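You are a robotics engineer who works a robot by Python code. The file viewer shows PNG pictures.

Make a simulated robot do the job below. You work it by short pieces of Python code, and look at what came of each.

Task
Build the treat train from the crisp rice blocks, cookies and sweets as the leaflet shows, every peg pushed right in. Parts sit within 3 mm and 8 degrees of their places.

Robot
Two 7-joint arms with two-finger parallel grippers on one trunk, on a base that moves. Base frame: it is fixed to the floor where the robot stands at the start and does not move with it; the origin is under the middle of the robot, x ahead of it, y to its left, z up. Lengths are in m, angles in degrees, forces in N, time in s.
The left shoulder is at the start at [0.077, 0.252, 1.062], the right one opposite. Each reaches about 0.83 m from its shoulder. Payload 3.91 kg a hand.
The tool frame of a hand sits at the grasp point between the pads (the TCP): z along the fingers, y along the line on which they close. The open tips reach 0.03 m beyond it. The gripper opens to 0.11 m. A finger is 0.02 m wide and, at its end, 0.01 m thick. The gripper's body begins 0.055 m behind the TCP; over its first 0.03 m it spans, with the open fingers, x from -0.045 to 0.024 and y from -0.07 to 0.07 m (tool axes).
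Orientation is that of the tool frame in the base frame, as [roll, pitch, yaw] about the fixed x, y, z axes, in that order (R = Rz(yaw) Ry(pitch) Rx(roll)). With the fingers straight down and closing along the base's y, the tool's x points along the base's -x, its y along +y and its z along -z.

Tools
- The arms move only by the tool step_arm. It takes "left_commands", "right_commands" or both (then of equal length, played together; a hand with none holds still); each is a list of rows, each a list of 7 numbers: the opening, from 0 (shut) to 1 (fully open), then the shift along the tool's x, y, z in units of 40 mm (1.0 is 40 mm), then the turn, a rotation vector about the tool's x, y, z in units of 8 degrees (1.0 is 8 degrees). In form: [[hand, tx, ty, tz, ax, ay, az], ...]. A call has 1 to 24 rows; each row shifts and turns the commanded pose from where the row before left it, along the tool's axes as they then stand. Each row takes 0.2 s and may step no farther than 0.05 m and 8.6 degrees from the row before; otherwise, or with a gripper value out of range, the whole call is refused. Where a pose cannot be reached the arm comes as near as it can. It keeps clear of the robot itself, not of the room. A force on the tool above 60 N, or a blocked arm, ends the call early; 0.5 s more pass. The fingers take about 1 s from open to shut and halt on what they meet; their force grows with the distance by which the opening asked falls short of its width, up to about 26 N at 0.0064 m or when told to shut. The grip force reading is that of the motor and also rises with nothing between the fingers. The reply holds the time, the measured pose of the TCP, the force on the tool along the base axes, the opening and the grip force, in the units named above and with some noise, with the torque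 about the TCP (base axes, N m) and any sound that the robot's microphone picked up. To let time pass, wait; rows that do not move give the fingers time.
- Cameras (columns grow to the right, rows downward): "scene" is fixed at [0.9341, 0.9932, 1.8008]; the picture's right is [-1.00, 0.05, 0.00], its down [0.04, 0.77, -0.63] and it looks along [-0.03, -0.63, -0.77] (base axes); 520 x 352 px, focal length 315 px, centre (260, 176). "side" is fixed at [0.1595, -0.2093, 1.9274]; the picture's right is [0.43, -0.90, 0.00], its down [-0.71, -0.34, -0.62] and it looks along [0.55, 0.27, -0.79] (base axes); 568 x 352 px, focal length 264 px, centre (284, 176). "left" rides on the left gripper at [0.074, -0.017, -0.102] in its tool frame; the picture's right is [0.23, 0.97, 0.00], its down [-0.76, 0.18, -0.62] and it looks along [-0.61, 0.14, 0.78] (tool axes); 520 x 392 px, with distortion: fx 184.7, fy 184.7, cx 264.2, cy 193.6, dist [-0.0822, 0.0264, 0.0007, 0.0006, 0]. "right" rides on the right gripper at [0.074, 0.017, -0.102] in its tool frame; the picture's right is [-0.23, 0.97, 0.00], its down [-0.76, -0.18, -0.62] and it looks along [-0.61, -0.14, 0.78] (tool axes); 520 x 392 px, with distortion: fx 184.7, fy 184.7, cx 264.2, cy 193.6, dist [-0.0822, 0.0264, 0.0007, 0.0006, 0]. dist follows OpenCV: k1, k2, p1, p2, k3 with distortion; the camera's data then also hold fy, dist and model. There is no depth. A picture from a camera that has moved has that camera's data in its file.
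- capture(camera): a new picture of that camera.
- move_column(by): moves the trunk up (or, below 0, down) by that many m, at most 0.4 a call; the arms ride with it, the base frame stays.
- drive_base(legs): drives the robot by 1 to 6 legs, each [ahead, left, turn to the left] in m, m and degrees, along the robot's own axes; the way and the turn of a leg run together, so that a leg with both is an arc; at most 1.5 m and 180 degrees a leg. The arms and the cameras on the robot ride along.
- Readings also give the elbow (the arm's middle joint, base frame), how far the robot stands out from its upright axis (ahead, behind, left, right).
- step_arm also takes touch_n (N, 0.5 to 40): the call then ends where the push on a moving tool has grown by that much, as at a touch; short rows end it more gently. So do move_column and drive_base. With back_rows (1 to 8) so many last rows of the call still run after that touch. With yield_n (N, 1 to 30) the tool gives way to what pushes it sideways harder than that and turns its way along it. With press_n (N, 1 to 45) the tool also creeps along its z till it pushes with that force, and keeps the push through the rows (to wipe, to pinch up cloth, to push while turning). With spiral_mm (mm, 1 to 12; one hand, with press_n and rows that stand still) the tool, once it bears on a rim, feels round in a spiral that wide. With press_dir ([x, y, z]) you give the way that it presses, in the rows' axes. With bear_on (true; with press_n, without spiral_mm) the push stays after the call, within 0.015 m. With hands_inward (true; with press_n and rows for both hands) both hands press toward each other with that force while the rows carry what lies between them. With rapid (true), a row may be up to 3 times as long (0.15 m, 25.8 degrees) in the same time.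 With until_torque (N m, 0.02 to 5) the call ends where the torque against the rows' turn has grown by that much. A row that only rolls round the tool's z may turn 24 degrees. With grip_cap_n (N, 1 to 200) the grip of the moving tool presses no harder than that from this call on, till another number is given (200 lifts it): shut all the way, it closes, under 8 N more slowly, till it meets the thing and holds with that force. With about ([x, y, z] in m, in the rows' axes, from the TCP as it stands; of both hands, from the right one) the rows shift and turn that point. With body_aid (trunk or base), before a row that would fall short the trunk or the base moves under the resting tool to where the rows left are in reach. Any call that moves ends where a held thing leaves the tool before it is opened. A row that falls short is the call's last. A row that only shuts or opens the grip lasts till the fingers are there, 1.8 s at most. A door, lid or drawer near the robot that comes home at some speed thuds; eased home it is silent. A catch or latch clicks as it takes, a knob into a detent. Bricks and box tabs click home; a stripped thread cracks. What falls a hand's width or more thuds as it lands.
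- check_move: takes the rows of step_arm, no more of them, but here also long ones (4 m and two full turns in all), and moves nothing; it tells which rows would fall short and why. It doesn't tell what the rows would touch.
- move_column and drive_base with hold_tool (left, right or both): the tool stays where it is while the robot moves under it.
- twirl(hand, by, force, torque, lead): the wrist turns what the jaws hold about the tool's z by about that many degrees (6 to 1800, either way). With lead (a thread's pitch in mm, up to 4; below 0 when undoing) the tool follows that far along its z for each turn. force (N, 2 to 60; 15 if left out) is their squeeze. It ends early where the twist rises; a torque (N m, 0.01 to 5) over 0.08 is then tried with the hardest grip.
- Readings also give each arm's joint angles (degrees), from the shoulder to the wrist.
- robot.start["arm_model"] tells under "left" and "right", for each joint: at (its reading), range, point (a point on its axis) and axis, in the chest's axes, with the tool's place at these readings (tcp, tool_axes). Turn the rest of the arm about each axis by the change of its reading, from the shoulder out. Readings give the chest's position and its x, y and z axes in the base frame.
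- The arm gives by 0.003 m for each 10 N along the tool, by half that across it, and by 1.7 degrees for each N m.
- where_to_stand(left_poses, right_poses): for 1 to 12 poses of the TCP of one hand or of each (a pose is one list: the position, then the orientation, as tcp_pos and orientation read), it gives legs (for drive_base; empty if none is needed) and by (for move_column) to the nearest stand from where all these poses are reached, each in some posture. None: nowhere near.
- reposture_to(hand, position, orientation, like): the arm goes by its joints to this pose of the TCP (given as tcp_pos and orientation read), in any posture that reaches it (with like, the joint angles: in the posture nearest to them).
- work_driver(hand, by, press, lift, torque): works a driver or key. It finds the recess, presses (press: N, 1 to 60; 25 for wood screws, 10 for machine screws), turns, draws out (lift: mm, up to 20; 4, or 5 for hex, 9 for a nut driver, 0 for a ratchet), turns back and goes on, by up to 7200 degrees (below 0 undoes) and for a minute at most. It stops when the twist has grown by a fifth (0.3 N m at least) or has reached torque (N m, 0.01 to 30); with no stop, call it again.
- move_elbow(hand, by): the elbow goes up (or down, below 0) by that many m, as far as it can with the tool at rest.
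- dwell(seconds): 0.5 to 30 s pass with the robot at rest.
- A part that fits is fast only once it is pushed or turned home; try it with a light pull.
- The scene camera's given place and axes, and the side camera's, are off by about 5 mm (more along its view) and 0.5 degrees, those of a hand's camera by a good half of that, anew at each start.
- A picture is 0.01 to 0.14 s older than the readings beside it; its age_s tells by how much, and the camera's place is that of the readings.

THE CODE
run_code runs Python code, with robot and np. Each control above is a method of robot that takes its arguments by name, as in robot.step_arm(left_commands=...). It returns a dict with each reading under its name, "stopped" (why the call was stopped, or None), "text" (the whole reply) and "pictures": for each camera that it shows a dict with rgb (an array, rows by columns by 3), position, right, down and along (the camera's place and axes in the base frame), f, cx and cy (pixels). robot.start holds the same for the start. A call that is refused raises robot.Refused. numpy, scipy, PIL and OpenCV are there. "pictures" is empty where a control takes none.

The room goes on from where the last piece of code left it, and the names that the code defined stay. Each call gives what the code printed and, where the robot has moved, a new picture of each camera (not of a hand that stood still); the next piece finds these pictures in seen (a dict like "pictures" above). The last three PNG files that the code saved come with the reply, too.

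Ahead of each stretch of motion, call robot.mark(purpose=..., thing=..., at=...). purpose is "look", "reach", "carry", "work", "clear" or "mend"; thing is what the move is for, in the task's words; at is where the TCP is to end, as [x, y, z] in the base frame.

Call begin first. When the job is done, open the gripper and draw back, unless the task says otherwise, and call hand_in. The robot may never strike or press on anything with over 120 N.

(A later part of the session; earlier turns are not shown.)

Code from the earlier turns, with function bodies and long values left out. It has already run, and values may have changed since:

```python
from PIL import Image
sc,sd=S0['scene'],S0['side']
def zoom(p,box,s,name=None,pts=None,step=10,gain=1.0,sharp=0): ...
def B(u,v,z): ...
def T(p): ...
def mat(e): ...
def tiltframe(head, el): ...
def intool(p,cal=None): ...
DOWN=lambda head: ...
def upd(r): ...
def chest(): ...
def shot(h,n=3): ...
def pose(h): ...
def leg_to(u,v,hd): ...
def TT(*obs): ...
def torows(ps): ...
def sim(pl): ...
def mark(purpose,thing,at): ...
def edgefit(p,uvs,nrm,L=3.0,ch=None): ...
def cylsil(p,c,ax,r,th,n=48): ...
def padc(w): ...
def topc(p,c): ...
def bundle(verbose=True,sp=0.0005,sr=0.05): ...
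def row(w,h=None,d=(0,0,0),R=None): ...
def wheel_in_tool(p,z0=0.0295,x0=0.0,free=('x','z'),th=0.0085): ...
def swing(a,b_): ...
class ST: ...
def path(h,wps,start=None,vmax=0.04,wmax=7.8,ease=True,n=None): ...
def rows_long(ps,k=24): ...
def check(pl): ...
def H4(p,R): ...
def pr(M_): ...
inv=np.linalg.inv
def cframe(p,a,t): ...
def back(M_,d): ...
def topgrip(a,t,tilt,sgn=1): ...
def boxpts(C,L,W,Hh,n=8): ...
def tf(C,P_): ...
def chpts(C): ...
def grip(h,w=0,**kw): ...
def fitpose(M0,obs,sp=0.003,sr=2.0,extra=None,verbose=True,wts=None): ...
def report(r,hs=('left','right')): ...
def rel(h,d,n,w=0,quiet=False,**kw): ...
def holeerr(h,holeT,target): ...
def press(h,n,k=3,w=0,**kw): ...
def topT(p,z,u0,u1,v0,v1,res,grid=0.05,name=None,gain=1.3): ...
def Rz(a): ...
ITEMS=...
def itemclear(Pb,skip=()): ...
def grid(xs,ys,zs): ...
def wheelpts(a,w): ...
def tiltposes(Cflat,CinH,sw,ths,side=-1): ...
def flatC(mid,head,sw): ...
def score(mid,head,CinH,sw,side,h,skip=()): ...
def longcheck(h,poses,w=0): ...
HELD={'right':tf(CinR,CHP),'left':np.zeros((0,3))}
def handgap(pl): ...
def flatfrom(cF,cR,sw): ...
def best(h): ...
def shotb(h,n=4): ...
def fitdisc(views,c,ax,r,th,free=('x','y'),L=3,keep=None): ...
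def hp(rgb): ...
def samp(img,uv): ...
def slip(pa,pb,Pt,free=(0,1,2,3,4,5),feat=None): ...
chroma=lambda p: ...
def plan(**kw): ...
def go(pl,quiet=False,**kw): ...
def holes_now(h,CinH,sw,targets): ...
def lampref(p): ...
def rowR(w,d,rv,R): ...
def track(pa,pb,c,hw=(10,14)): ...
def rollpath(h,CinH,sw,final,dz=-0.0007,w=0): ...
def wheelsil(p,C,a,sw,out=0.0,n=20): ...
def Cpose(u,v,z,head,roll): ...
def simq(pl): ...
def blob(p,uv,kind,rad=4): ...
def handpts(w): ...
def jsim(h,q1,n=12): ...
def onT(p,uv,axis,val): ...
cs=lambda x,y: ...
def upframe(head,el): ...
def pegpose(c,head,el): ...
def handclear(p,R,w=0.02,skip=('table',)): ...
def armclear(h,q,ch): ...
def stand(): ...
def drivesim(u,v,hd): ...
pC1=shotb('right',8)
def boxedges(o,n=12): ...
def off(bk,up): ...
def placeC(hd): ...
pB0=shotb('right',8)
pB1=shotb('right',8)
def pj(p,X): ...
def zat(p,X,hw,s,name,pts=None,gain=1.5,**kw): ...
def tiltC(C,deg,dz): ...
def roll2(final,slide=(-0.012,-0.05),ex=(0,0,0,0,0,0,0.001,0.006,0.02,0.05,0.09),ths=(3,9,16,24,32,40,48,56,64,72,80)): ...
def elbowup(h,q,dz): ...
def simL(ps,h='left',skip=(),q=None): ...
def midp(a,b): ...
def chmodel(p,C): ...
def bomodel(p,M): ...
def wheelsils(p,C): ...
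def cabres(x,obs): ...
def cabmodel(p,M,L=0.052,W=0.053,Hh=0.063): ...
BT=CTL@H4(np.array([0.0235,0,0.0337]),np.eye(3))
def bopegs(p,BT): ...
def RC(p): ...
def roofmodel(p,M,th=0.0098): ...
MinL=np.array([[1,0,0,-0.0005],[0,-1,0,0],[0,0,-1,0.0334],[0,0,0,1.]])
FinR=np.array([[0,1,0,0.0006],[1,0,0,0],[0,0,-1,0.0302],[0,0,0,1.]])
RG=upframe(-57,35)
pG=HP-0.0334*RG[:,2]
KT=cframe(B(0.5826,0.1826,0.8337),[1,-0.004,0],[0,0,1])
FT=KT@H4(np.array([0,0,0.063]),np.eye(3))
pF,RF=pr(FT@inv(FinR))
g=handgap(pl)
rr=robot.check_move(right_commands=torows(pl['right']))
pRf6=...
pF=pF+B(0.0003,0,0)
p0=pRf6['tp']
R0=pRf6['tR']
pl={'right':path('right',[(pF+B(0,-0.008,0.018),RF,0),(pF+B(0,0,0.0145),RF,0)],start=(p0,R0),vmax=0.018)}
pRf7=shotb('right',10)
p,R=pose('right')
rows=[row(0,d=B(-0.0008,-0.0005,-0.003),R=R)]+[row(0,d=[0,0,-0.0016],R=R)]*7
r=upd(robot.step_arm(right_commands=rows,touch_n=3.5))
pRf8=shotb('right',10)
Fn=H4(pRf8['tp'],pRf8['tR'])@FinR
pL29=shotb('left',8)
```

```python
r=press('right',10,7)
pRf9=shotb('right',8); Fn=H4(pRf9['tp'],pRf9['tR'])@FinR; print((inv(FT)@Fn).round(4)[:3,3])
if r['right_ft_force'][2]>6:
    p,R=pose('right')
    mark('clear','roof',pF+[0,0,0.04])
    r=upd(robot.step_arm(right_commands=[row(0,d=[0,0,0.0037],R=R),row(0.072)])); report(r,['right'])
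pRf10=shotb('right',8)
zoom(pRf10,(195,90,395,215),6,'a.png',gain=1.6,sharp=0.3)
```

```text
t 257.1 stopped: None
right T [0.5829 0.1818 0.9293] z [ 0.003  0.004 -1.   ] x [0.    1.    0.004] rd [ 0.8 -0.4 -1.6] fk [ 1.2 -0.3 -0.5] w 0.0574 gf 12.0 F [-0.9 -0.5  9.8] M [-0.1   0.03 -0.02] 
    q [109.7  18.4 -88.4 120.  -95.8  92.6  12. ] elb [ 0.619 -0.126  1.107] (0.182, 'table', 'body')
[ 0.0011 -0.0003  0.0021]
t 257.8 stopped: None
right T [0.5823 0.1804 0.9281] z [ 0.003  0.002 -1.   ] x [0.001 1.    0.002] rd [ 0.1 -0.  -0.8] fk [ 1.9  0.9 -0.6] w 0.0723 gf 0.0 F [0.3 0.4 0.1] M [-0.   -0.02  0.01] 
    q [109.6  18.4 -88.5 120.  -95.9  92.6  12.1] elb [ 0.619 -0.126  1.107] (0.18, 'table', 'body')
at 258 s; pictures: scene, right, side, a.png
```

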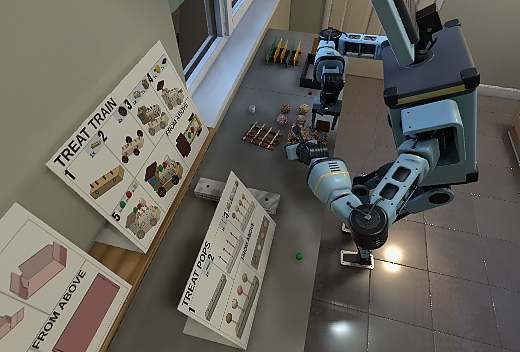

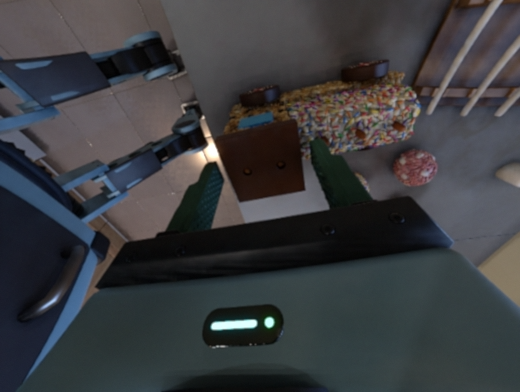

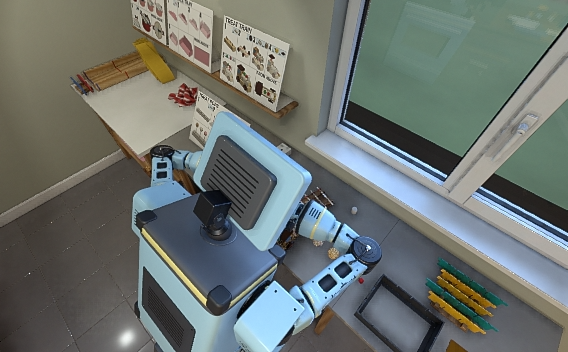

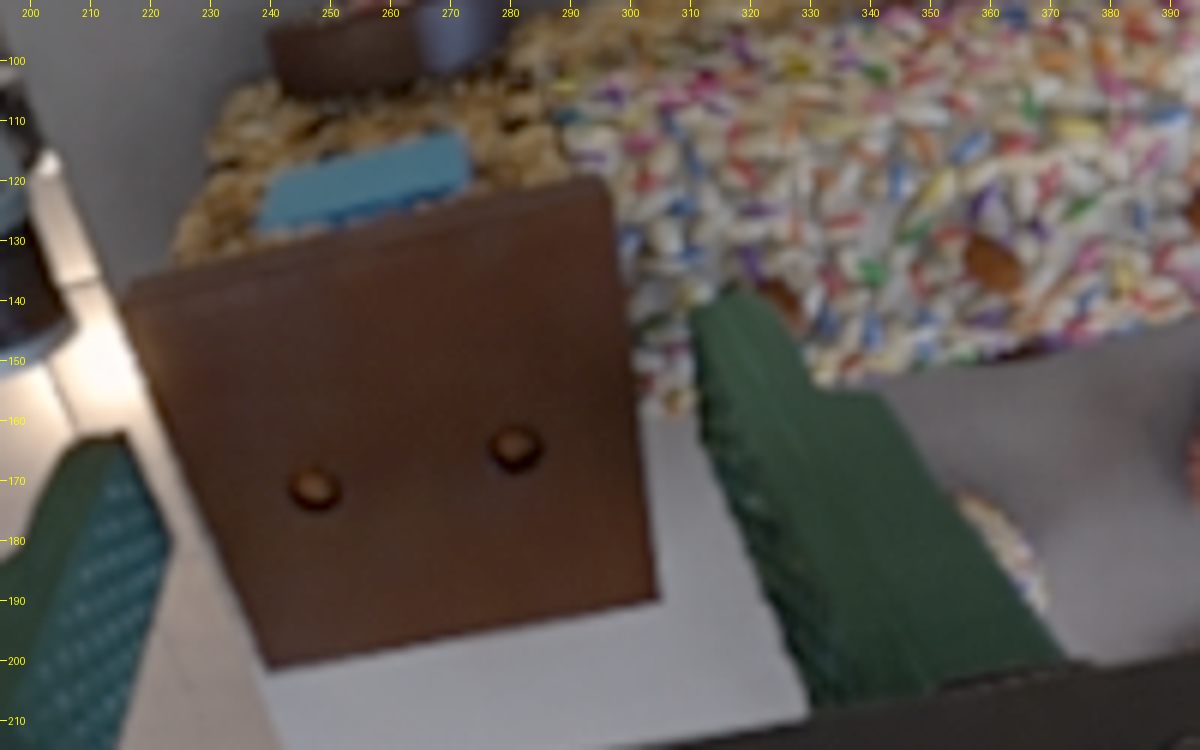

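```python
HELD['right']=np.zeros((0,3))
ITEMS['cabT']=(np.array([0.5828,0.182,0.872]),np.array([0.029,0.029,0.038]),np.eye(3))
def takerpose(TLn):
    o=tf(TLn,[MinL[:3,3]])[0]; x=TLn[:3,2]; z=-TLn[:3,0]; Rr=np.stack([x,np.cross(z,x),z],1); return o+0.0103*x-0.014*z,Rr
TLn=H4(*best('left')); pH,RH=takerpose(TLn); print(T(pH),T(RH[:,2]),T(RH[:,0]))
p0,R0=best('right')
pre=pH-0.042*RH[:,2]+0.004*RH[:,0]
pl=plan(right=[(p0+B(0.003,0,0.035),R0,0.072),(B(0.68,0.215,0.985),tiltframe(170,78)@np.eye(3),0.05),(pre,RH,0.036)],vmax=0.04)
print(len(pl['right'])); simL(pl['right'],'right'); g=handgap(pl)
rr=robot.check_move(right_commands=torows(pl['right'])); print(rr['text'])
```

```text
[0.7088 0.3227 0.9204] [-0.3119  0.4827 -0.8183] [ 0.4471 -0.6854 -0.5748]
24
[0.584 0.181 0.943] [ 0.  0. -1.] [111.  18. -87. 120. -94.  94.  12.] 0.0 [ 0.62 -0.13  1.12] (0.228, 'table', 'wrist') (0.0031, 'cabT') 
[0.587 0.181 0.964] [-0.  0. -1.] [113.  18. -85. 120. -91.  95.  13.] 0.0 [ 0.62 -0.13  1.13] (0.247, 'table', 'elbow') (0.0238, 'cabT') 
[0.591 0.181 0.968] [-0.02  0.   -1.  ] [113.  18. -84. 118. -90.  95.  19.] 0.0 [ 0.62 -0.13  1.13] (0.248, 'table', 'elbow') (0.0275, 'cabT') 
[0.597 0.182 0.971] [-0.03  0.01 -1.  ] [113.  18. -84. 117. -89.  95.  25.] 0.0 [ 0.62 -0.13  1.13] (0.249, 'table', 'elbow') (0.0306, 'cabT') 
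[0.603 0.183 0.974] [-0.05  0.01 -1.  ] [113.  18. -83. 115. -88.  96.  31.] 0.0 [ 0.62 -0.13  1.13] (0.25, 'table', 'elbow') (0.0335, 'cabT') 
[0.61  0.185 0.977] [-0.06  0.01 -1.  ] [113.  18. -83. 113. -87.  96.  37.] 0.0 [ 0.62 -0.12  1.13] (0.251, 'table', 'elbow') (0.0365, 'cabT') 
[0.617 0.187 0.979] [-0.08  0.02 -1.  ] [113.  18. -83. 111. -86.  96.  43.] 0.0 [ 0.62 -0.12  1.13] (0.252, 'table', 'elbow') (0.0396, 'cabT') 
[0.625 0.189 0.98 ] [-0.09  0.02 -1.  ] [114.  17. -83. 109. -85.  96.  49.] 0.0 [ 0.62 -0.12  1.13] (0.253, 'table', 'elbow') (0.0418, 'cabT') 
[0.633 0.192 0.982] [-0.11  0.02 -0.99] [114.  17. -83. 106. -84.  96.  54.] 0.0 [ 0.62 -0.12  1.13] (0.254, 'table', 'elbow') (0.0443, 'cabT') 
[0.641 0.195 0.983] [-0.13  0.02 -0.99] [114.  16. -83. 104. -83.  96.  60.] 0.0 [ 0.62 -0.11  1.13] (0.254, 'table', 'elbow') (0.0464, 'cabT') 
[0.649 0.198 0.984] [-0.14  0.03 -0.99] [114.  15. -83. 101. -82.  96.  66.] 0.0 [ 0.62 -0.11  1.14] (0.255, 'table', 'elbow') (0.0497, 'cabT') 
[0.657 0.202 0.984] [-0.16  0.03 -0.99] [114.  15. -83.  98. -82.  96.  71.] 0.0 [ 0.62 -0.1   1.14] (0.256, 'table', 'elbow') (0.0548, 'cabT') 
[0.665 0.206 0.985] [-0.17  0.03 -0.98] [115.  14. -83.  95. -81.  96.  77.] 0.0 [ 0.62 -0.1   1.14] (0.257, 'table', 'elbow') (0.0561, 'boil') 
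[0.672 0.21  0.985] [-0.19  0.03 -0.98] [115.  13. -83.  92. -80.  96.  83.] 0.0 [ 0.63 -0.09  1.14] (0.255, 'sill', 'wrist') (0.0568, 'boil') 
[0.679 0.214 0.985] [-0.2   0.04 -0.98] [115.  11. -84.  89. -79.  96.  88.] 0.0 [ 0.63 -0.09  1.14] (0.247, 'sill', 'wrist') (0.0575, 'boil') 
[0.686 0.22  0.984] [-0.22  0.09 -0.97] [114.  12. -83.  88. -79.  94.  93.] 0.0 [ 0.63 -0.09  1.13] (0.237, 'sill', 'wrist') (0.0559, 'boil') 
[0.692 0.229 0.982] [-0.24  0.16 -0.96] [113.  12. -82.  86. -78.  92.  98.] 0.0 [ 0.63 -0.09  1.13] (0.226, 'sill', 'wrist') (0.0526, 'boil') 
[0.698 0.24  0.978] [-0.26  0.23 -0.94] [111.  11. -81.  84. -77.  89. 102.] 0.0 [ 0.63 -0.08  1.12] (0.213, 'sill', 'wrist') (0.0496, 'boil') 
[0.705 0.253 0.973] [-0.27  0.29 -0.92] [110.  10. -80.  81. -77.  86. 107.] 0.0 [ 0.63 -0.08  1.11] (0.2, 'sill', 'wrist') (0.0514, 'boil') 
[0.711 0.267 0.967] [-0.29  0.36 -0.89] [108.   9. -80.  78. -76.  83. 111.] 0.0 [ 0.63 -0.07  1.1 ] (0.187, 'sill', 'wrist') (0.0593, 'boil') 
[0.717 0.283 0.96 ] [-0.3   0.42 -0.86] [107.   8. -79.  75. -75.  81. 115.] 0.0 [ 0.62 -0.06  1.09] (0.173, 'sill', 'wrist') (0.0724, 'boil') 
[0.722 0.295 0.955] [-0.31  0.46 -0.83] [105.   7. -79.  73. -74.  79. 118.] 0.0 [ 0.62 -0.06  1.09] (0.162, 'sill', 'wrist') (0.0803, 'boil') 
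[0.724 0.3   0.952] [-0.31  0.48 -0.82] [105.   6. -78.  71. -74.  78. 119.] 0.0 [ 0.62 -0.05  1.08] (0.158, 'sill', 'wrist') (0.0841, 'boil') 
hand gap 0.018 items (0.0021, 'boil')
every row is in reach
at 258 s; pictures: scene, side
```

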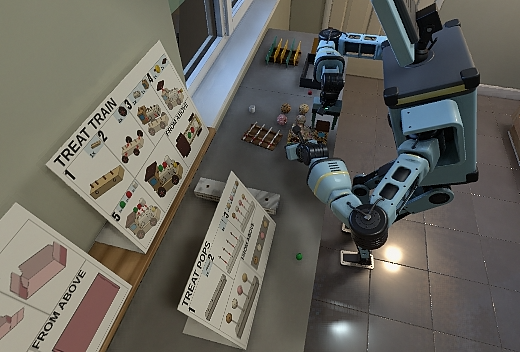

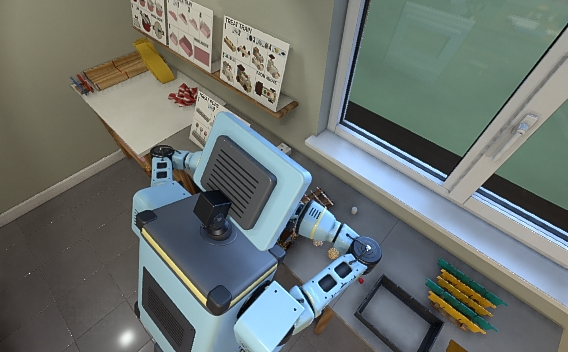

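```python
mark('reach','lamp',pH)
r=go(pl)
pR20=shotb('right',10); pL30=shotb('left',8)
TLn=H4(pL30['tp'],pL30['tR']); Mn=TLn@MinL
def lampmodel(p,M): return np.vstack([cylsil(p,M[:3,3],-M[:3,2],0.0102,0.0095,32)[0],pj(p,tf(M,[[0,0,0],[0,0,0.014],[0,0,-0.0095]]))])
zat(pR20,Mn[:3,3],40,11,'a.png',pts=lampmodel(pR20,Mn),gain=1.5)
hole0=tf(BT,[[0.05,0,0.024]])[0]; print(pj(pR20,hole0))
zoom(pL30,(200,60,330,190),7,'b.png',gain=1.4)
```

```text
t 263.0 stopped: None
right T [0.7227 0.3013 0.953 ] z [-0.312  0.481 -0.819] x [ 0.443 -0.689 -0.574] rd [ 0.5 -0.3 -1. ] fk [ 1.  -0.3  0.2] w 0.0356 gf 0.0 F [-0.3  0.1  0.1] M [ 0.02 -0.04  0.  ] 
    q [105.2   5.8 -78.4  71.2 -73.8  78.  119.7] elb [ 0.623 -0.053  1.081] (0.159, 'sill', 'wrist')
    right err mm [-0.5  1.4  0.7] deg [-0.18  0.14 -0.2 ]
[[ 502.7166 -573.4551]]
at 263 s; pictures: scene, right, side, a.png, b.png
```

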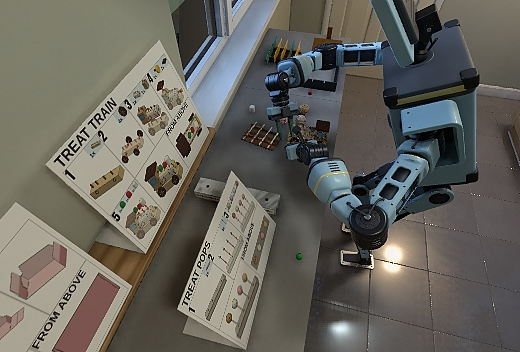

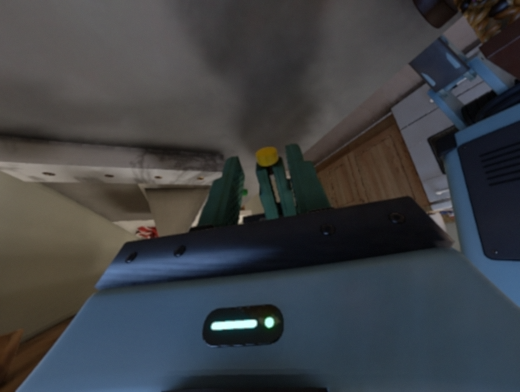

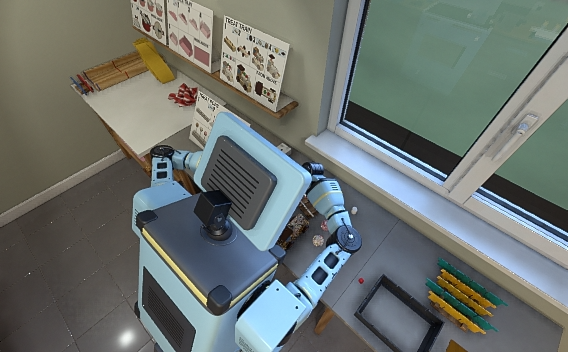

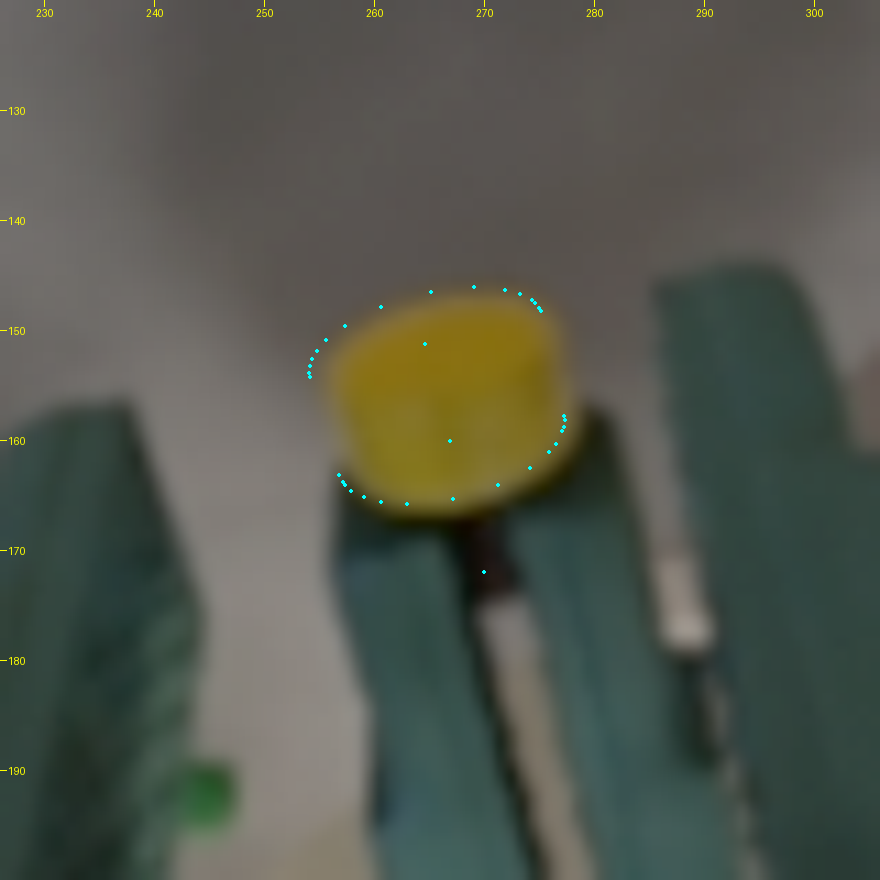

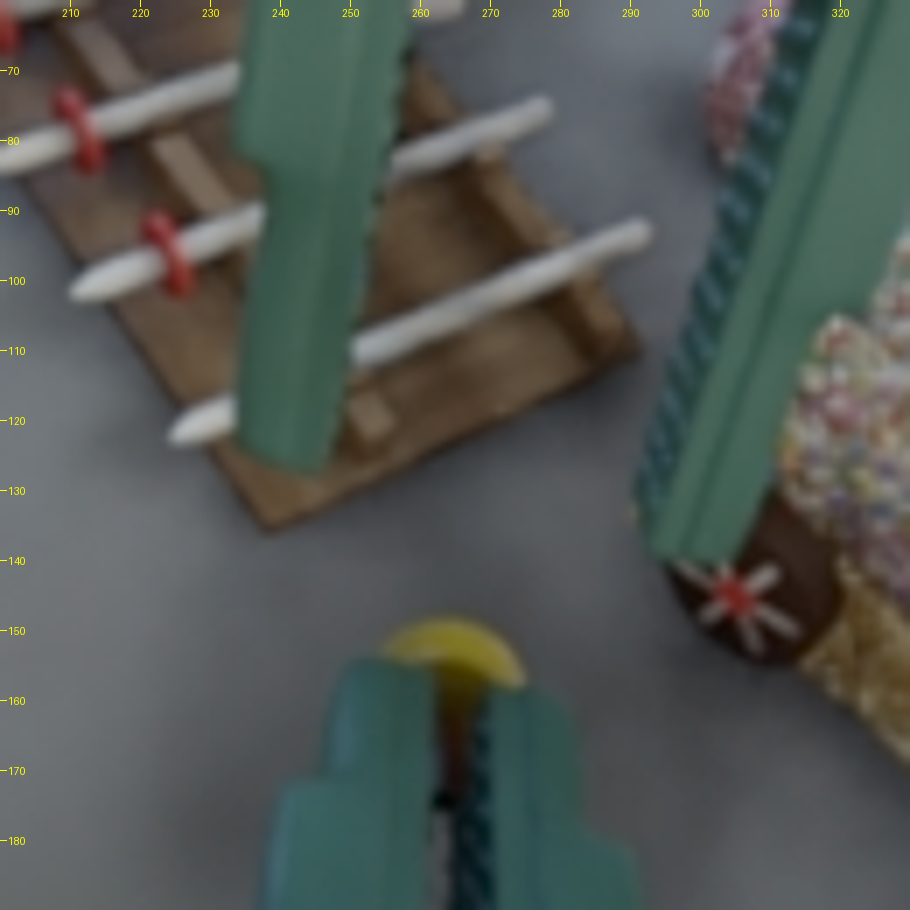

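```python
TRn=H4(pR20['tp'],pR20['tR']); pH,RH=takerpose(TLn); pH=pH+TRn[:3,:3]@[-0.0004,0.0011,0]
pl={'right':path('right',[(pH-0.02*RH[:,2]+0.001*RH[:,0],RH,0.036),(pH,RH,0.036)],start=(pR20['tp'],pR20['tR']),vmax=0.014)}
r=go(pl,touch_n=5)
pR21=shotb('right',10); pL31=shotb('left',8)
MinR=np.array([[0,0,-1,-0.0103],[0,1,0,0],[1,0,0,0.014],[0,0,0,1.]])
zat(intool(pR21),MinR[:3,3],40,11,'a.png',pts=lampmodel(intool(pR21),MinR),gain=1.7)
pi=intool(pR21); c_,r_,t_,e=fitdisc([pi],MinR[:3,3],np.array([1.,0,0]),0.0102,0.0095,free=('x','y')); print(c_,e)
print((inv(H4(pR21['tp'],pR21['tR']))@H4(pL31['tp'],pL31['tR'])@MinL).round(4))
zoom(pL31,(200,80,330,210),7,'b.png',gain=1.4)
```

```text
t 265.2 stopped: None
right T [0.7094 0.3209 0.9197] z [-0.313  0.48  -0.819] x [ 0.445 -0.688 -0.573] rd [-1.2  0.5 -1.2] fk [-0.3  1.4  0.1] w 0.0356 gf 0.0 F [ 0.5  0.5 -0.2] M [-0.01  0.03 -0.01] 
    q [102.3   3.4 -80.5  70.8 -76.1  74.5 120.1] elb [ 0.619 -0.036  1.068] (0.144, 'table', 'cam')
    right err mm [ 1.2 -1.  -0.9] deg [-0.21  0.1  -0.08]
[-0.0127  0.0001  0.014 ] 0.28077239159815165
[[ 0.0022 -0.0031 -1.     -0.0116]
 [ 0.002  -1.      0.0031 -0.0007]
 [-1.     -0.002  -0.0022  0.0141]
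 [ 0.      0.      0.      1.    ]]
at 265 s; pictures: scene, right, side, a.png, b.png
```

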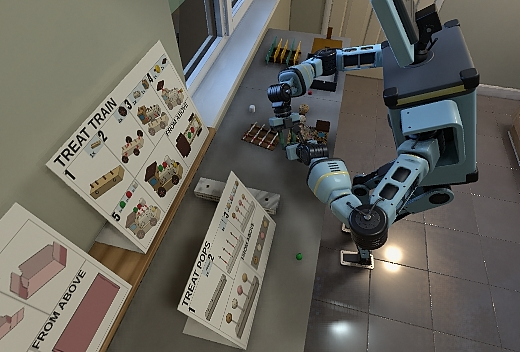

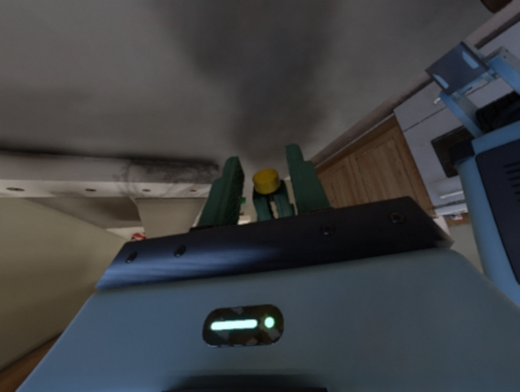

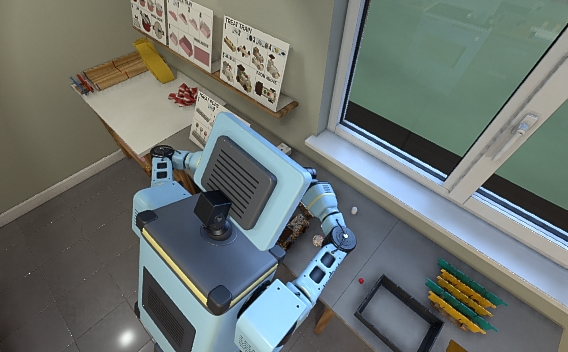

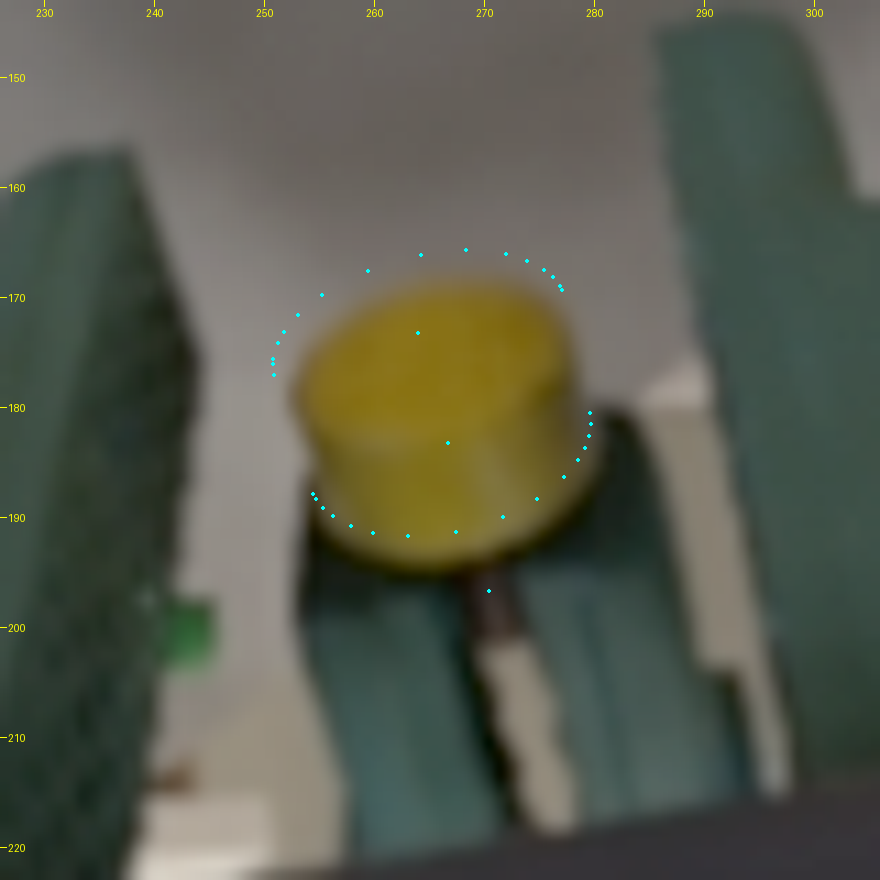

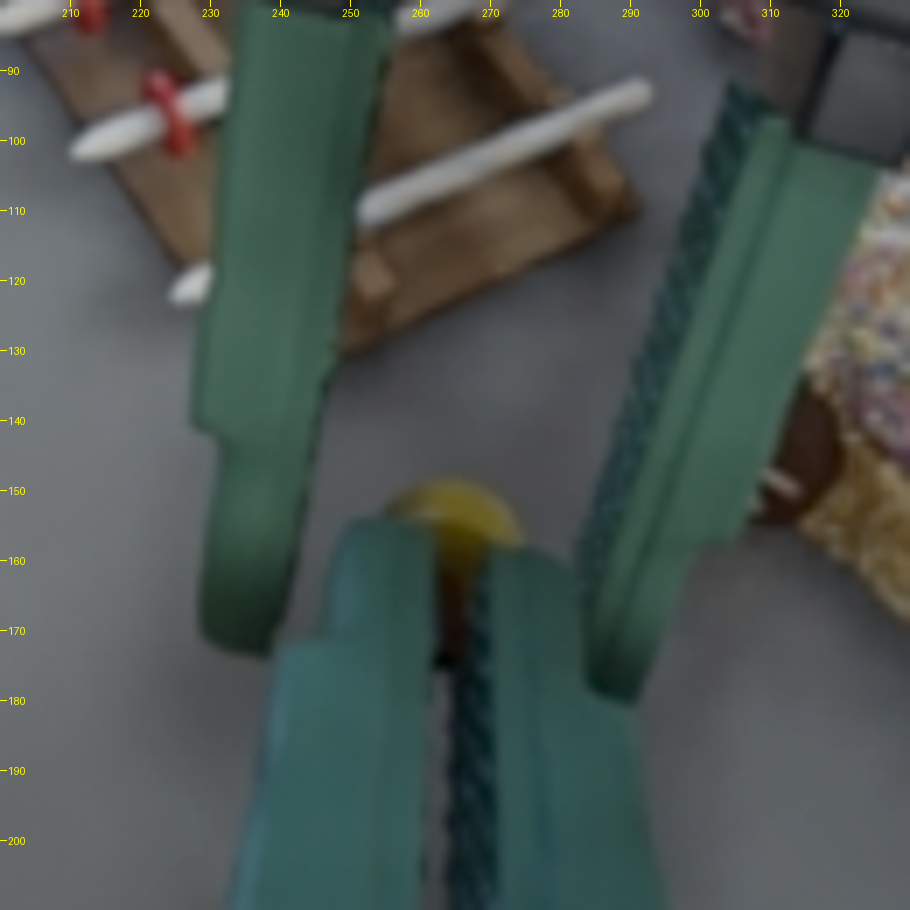

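```python
p,R=pose('right')
r=upd(robot.step_arm(right_commands=[row(0.03,d=R@[-0.002,0,0],R=R),row(0.026)]))
pR22=shotb('right',10); pi=intool(pR22); c_,r_,t_,e=fitdisc([pi],np.array([-0.0107,0,0.014]),np.array([1.,0,0]),0.0102,0.0095,free=('x','y')); print(c_,e)
if -0.0122<c_[0]<-0.009 and abs(c_[1])<0.0015:
    r=grip('right',0,grip_cap_n=12); report(r,['left'])
pR23=shotb('right',10); pL32=shotb('left',8)
a_=zat(intool(pR23),MinR[:3,3],30,10,None,gain=1.7); b_=zoom(pL32,(232,130,292,190),10,None,gain=1.5)
im=Image.new('RGB',(1200,600)); im.paste(a_,(0,0)); im.paste(b_,(600,0)); im.save('a.png')
```

```text
[-0.0101 -0.0003  0.014 ] 0.4851946141861706
t 266.8 stopped: None
right T [0.7076 0.3225 0.9209] z [-0.317  0.478 -0.819] x [ 0.451 -0.684 -0.574] rd [ 0.1  1.  -0.7] fk [0.8 0.4 0.4] w 0.0187 gf 10.7 F [-0.2  1.  -0.2] M [-0.01  0.02  0.01] 
    q [102.5   3.2 -80.5  70.7 -76.   74.8 119.8] elb [ 0.619 -0.042  1.067] (0.146, 'table', 'cam')
t 266.8 stopped: None
left T [0.6853 0.3593 0.9336] z [ 0.447 -0.686 -0.575] x [ 0.312 -0.483  0.818] rd [-0.8 -0.1  0.3] fk [ 0.3 -0.2  0.8] w 0.0048 gf 13.5 F [0.5 0.1 0.8] M [-0.04 -0.    0.02] 
    q [  88.4   66.2  -78.   129.4 -115.2   32.     9.6] elb [0.432 0.745 1.071] (0.105, 'bar', 'body')
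at 267 s; pictures: scene, right, side, a.png
```

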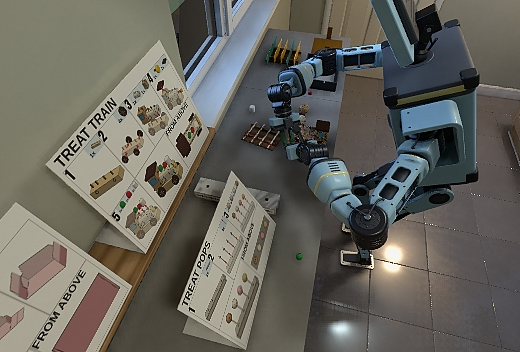

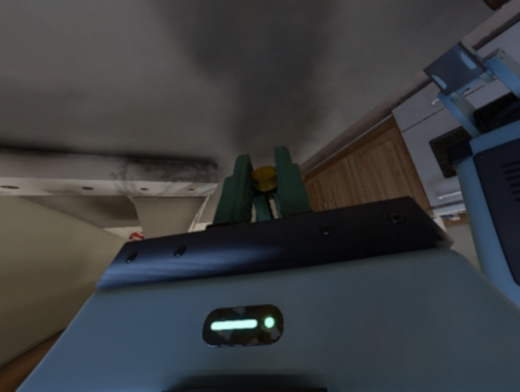

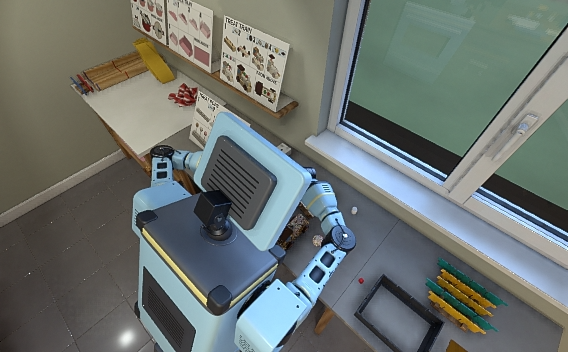

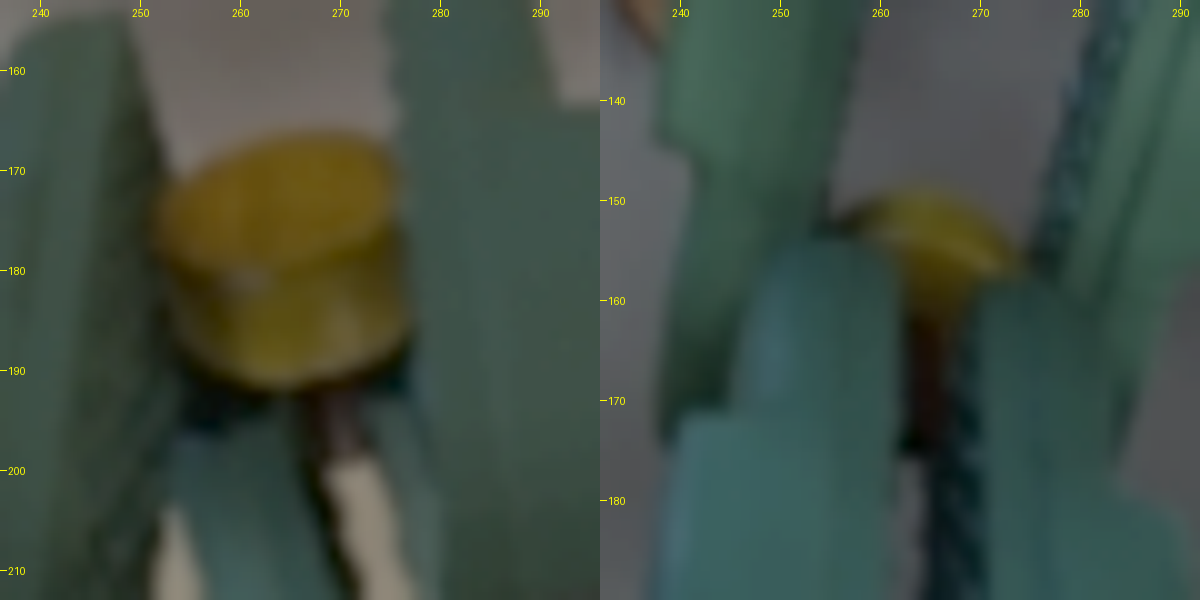

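```python
mark('clear','lamp',pG-0.04*RG[:,2])
r=grip('left',0.02); report(r,['right'])
pR24=shotb('right',10); pL33=shotb('left',8)
a_=zat(intool(pR24),MinR[:3,3],30,10,None,gain=1.7); b_=zoom(pL33,(232,130,292,190),10,None,gain=1.5)
im=Image.new('RGB',(1200,600)); im.paste(a_,(0,0)); im.paste(b_,(600,0)); im.save('a.png')
print(track(pR23,pR24,(264,175),(9,9)))
gp=B(0.595,0.736,0.81)
ims=[zat(p_,gp,16,18,None,gain=1.5,sharp=0.3) for p_ in(pC1,sc,pB0,pB1)]
im=Image.new('RGB',(1160,1160))
for i,a_ in enumerate(ims): im.paste(a_,((i%2)*580,(i//2)*580))
im.save('b.png')
```

```text
t 267.4 stopped: None
left T [0.6854 0.3594 0.9336] z [ 0.447 -0.686 -0.575] x [ 0.312 -0.483  0.818] rd [-0.8 -0.1  0.4] fk [ 0.2 -0.2  0.8] w 0.0198 gf 0.0 F [ 0.4 -0.1  0.3] M [-0.    0.01  0.03] 
    q [  88.4   66.2  -78.   129.4 -115.2   32.     9.6] elb [0.432 0.745 1.071] (0.105, 'bar', 'body')
t 267.4 stopped: None
right T [0.7074 0.3225 0.9209] z [-0.317  0.478 -0.819] x [ 0.451 -0.684 -0.574] rd [ 0.2  1.  -0.7] fk [0.9 0.4 0.4] w 0.0187 gf 9.9 F [-0.2  0.   0.4] M [ 0.02 -0.01  0.  ] 
    q [102.5   3.2 -80.5  70.7 -76.   74.8 119.8] elb [ 0.619 -0.042  1.067] (0.146, 'table', 'cam')
[0.04 0.06]
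at 267 s; pictures: scene, left, side, a.png, b.png
```

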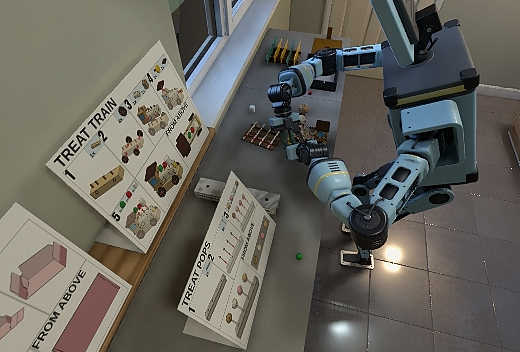

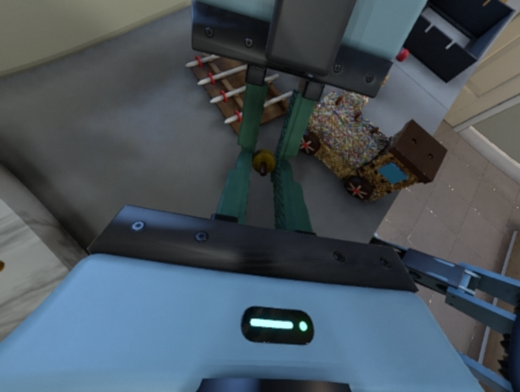

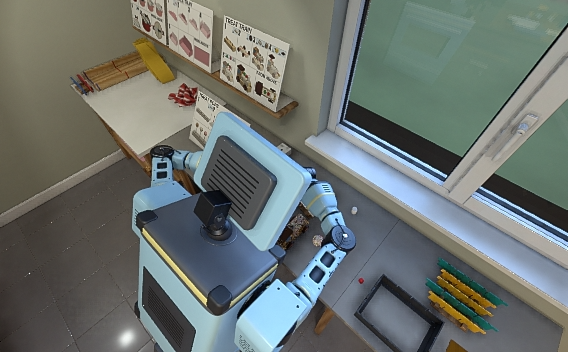

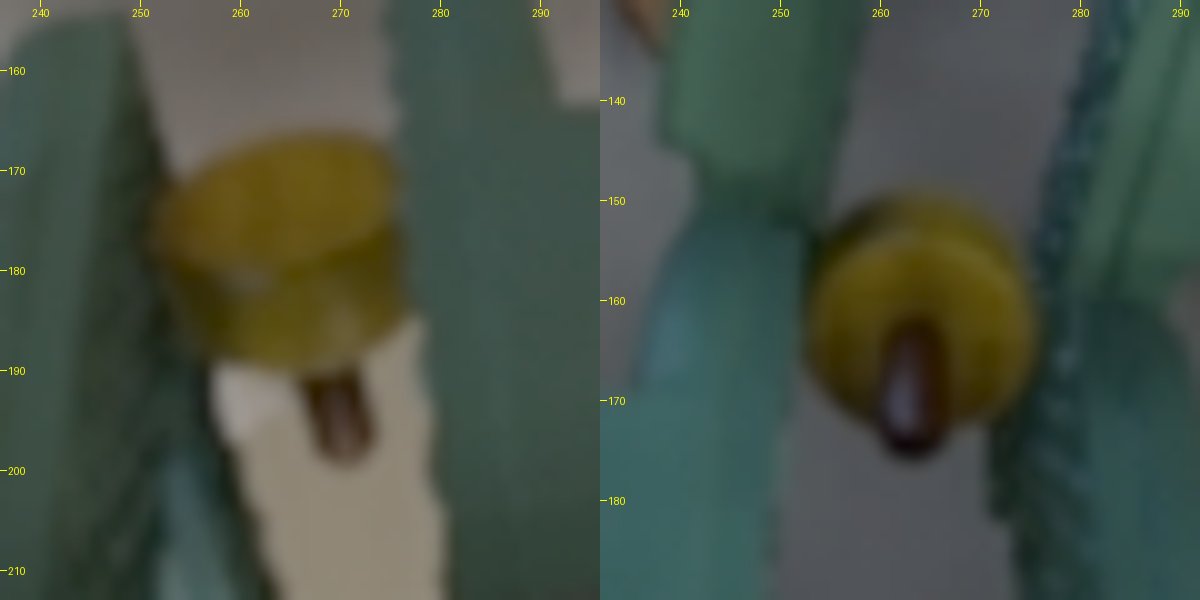

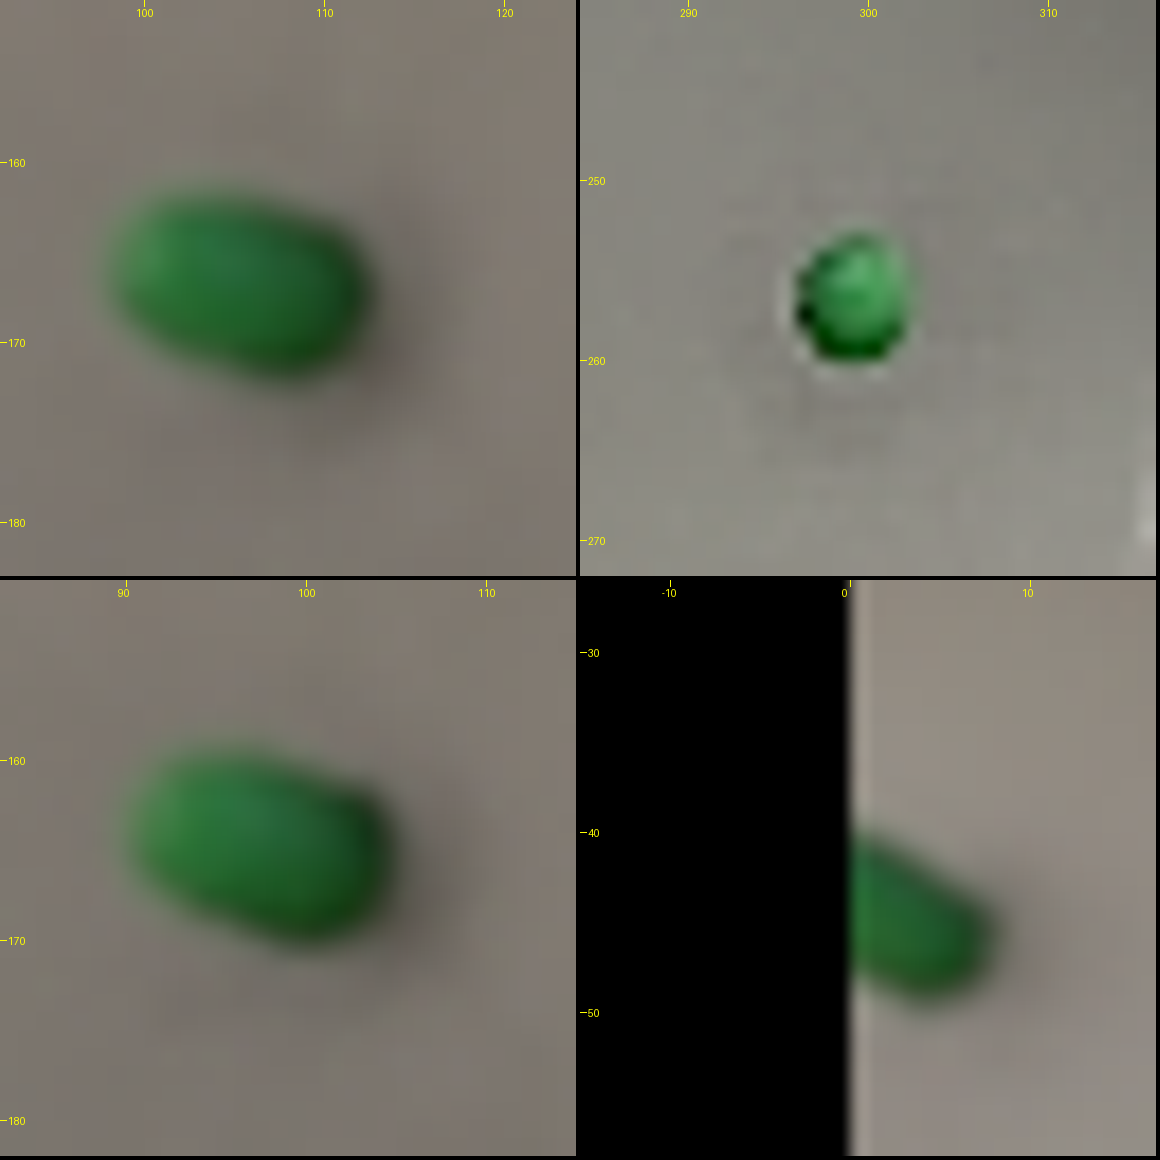

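```python
HELD['left']=np.zeros((0,3))
MinR=np.array([[0,0,-1,-0.0101],[0,1,0,0],[1,0,0,0.014],[0,0,0,1.]])
HELD['right']=tf(MinR,np.vstack([grid([-0.01,0.01],[-0.01,0.01],[0,-0.01]),[[0,0,0.0165]]]))
p0,R0=best('right'); RI=DOWN(180-0.15)
pl=plan(right=[(p0+0.028*R0[:,0]+[0,0,0.004],R0,0),(B(0.752,0.235,0.912),tiltframe(152,73),0),(B(0.757,0.1815,0.90),RI,0)],vmax=0.03)
simL(pl['right'],'right'); g=handgap(pl)
rr=robot.check_move(right_commands=torows(pl['right'])); print(rr['text'])
for p,R,w in pl['right'][:5]: print(tf(inv(H4(*best('left'))),tf(H4(p,R)@MinR,[[0,0,0.0165]])).round(4))
```

```text
[0.713 0.315 0.915] [-0.32  0.48 -0.82] [102.   4. -81.  70. -76.  75. 118.] 0.0 [ 0.62 -0.04  1.06] (0.154, 'sill', 'wrist') (0.0582, 'boil') (0.103, 'rack')
[0.723 0.299 0.909] [-0.32  0.46 -0.83] [102.   5. -81.  69. -76.  76. 115.] 0.0 [ 0.62 -0.05  1.06] (0.144, 'sill', 'wrist') (0.0465, 'boil') (0.0861, 'rack')
[0.733 0.281 0.91 ] [-0.3   0.38 -0.87] [104.   5. -82.  68. -77.  80. 108.] 0.0 [ 0.62 -0.05  1.07] (0.139, 'sill', 'wrist') (0.0441, 'boil') (0.072, 'boil')
[0.742 0.265 0.911] [-0.29  0.3  -0.91] [106.   5. -83.  66. -78.  84. 101.] 0.0 [ 0.62 -0.05  1.08] (0.136, 'sill', 'wrist') (0.0297, 'boil') (0.0564, 'train')
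[0.748 0.25  0.912] [-0.28  0.22 -0.94] [107.   5. -85.  65. -80.  87.  95.] 0.0 [ 0.62 -0.05  1.09] (0.135, 'sill', 'wrist') (0.0234, 'boil') (0.0457, 'train')
[0.752 0.235 0.912] [-0.26  0.14 -0.96] [109.   4. -86.  65. -81.  90.  89.] 0.0 [ 0.63 -0.04  1.1 ] (0.137, 'sill', 'wrist') (0.0153, 'boil') (0.034, 'boil')
[0.754 0.221 0.911] [-0.2   0.1  -0.98] [110.   7. -88.  70. -84.  89.  84.] 0.0 [ 0.63 -0.06  1.1 ] (0.147, 'sill', 'wrist') (0.0146, 'boil') (0.0254, 'boil')
[0.756 0.207 0.909] [-0.13  0.07 -0.99] [110.   9. -89.  74. -87.  88.  79.] 0.0 [ 0.63 -0.07  1.11] (0.157, 'sill', 'wrist') (0.0208, 'boil') (0.0171, 'boil')
[0.757 0.195 0.905] [-0.07  0.04 -1.  ] [111.  11. -90.  78. -90.  87.  75.] 0.0 [ 0.62 -0.08  1.11] (0.166, 'sill', 'wrist') (0.0268, 'boil') (0.0153, 'boil')
[0.757 0.185 0.901] [-0.02  0.01 -1.  ] [111.  13. -92.  81. -93.  86.  71.] 0.0 [ 0.62 -0.09  1.11] (0.173, 'sill', 'wrist') (0.0281, 'train') (0.0161, 'boil')
[0.757 0.181 0.9  ] [-0. -0. -1.] [112.  13. -92.  82. -94.  86.  70.] 0.0 [ 0.62 -0.1   1.11] (0.176, 'sill', 'wrist') (0.0285, 'train') (0.0164, 'boil')
hand gap 0.002 items (0.0153, 'boil')
every row is in reach
[[-0.0002  0.001   0.016 ]]
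[[0.0002 0.0008 0.0269]]
[[0.0057 0.0021 0.0464]]
[[0.0161 0.0069 0.0645]]
[[0.026  0.0119 0.0809]]
at 267 s; pictures: scene, side
```

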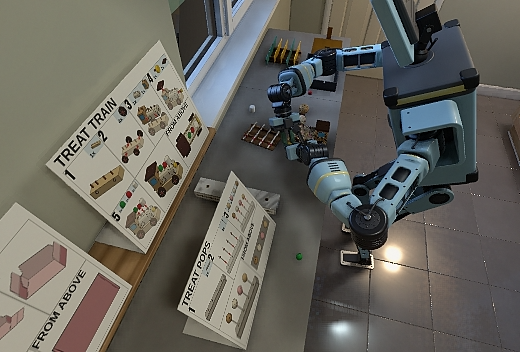

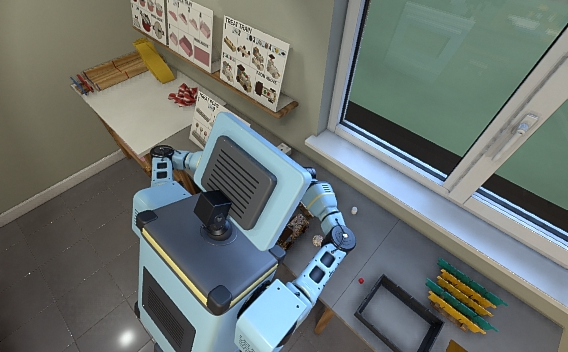

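```python
mark('carry','lamp',B(0.722,0.1815,0.872))
r=go(pl)
pR25=shotb('right',12); pL34=shotb('left',10)
print(track(pR24,pR25,(264,175),(9,9)))
face=tf(BT,[[0.05,0.0235*np.cos(x),0.0205+0.0235*np.sin(x)] for x in np.linspace(0,np.pi,9)]+[[0.05,w_,0] for w_ in(-0.0235,0,0.0235)]+[[0.0615,w_,0] for w_ in(-0.028,0,0.028)])
zoom(pR25,(215,130,325,225),10,'a.png',pts=pj(pR25,face),gain=1.8,sharp=0.4)
zoom(pL34,(250,50,380,160),8,'b.png',pts=pj(pL34,face),gain=1.4,sharp=0.4)
```

```text
t 270.0 stopped: None
right T [0.7545 0.1818 0.898 ] z [ 0.003  0.006 -1.   ] x [ 1.    -0.006  0.003] rd [ 1.1  0.5 -0.1] fk [1.7 0.5 0.1] w 0.0187 gf 10.2 F [-0.5 -0.   0. ] M [-0.01 -0.02  0.04] 
    q [111.3  13.4 -92.2  82.7 -94.4  85.7  70.5] elb [ 0.623 -0.099  1.11 ] (0.13, 'sill', 'cam')
    right err mm [-1.5  0.6 -1.6] deg [ 0.34 -0.17 -0.19]
[-0.51  2.49]
at 270 s; pictures: scene, right, side, a.png, b.png
```

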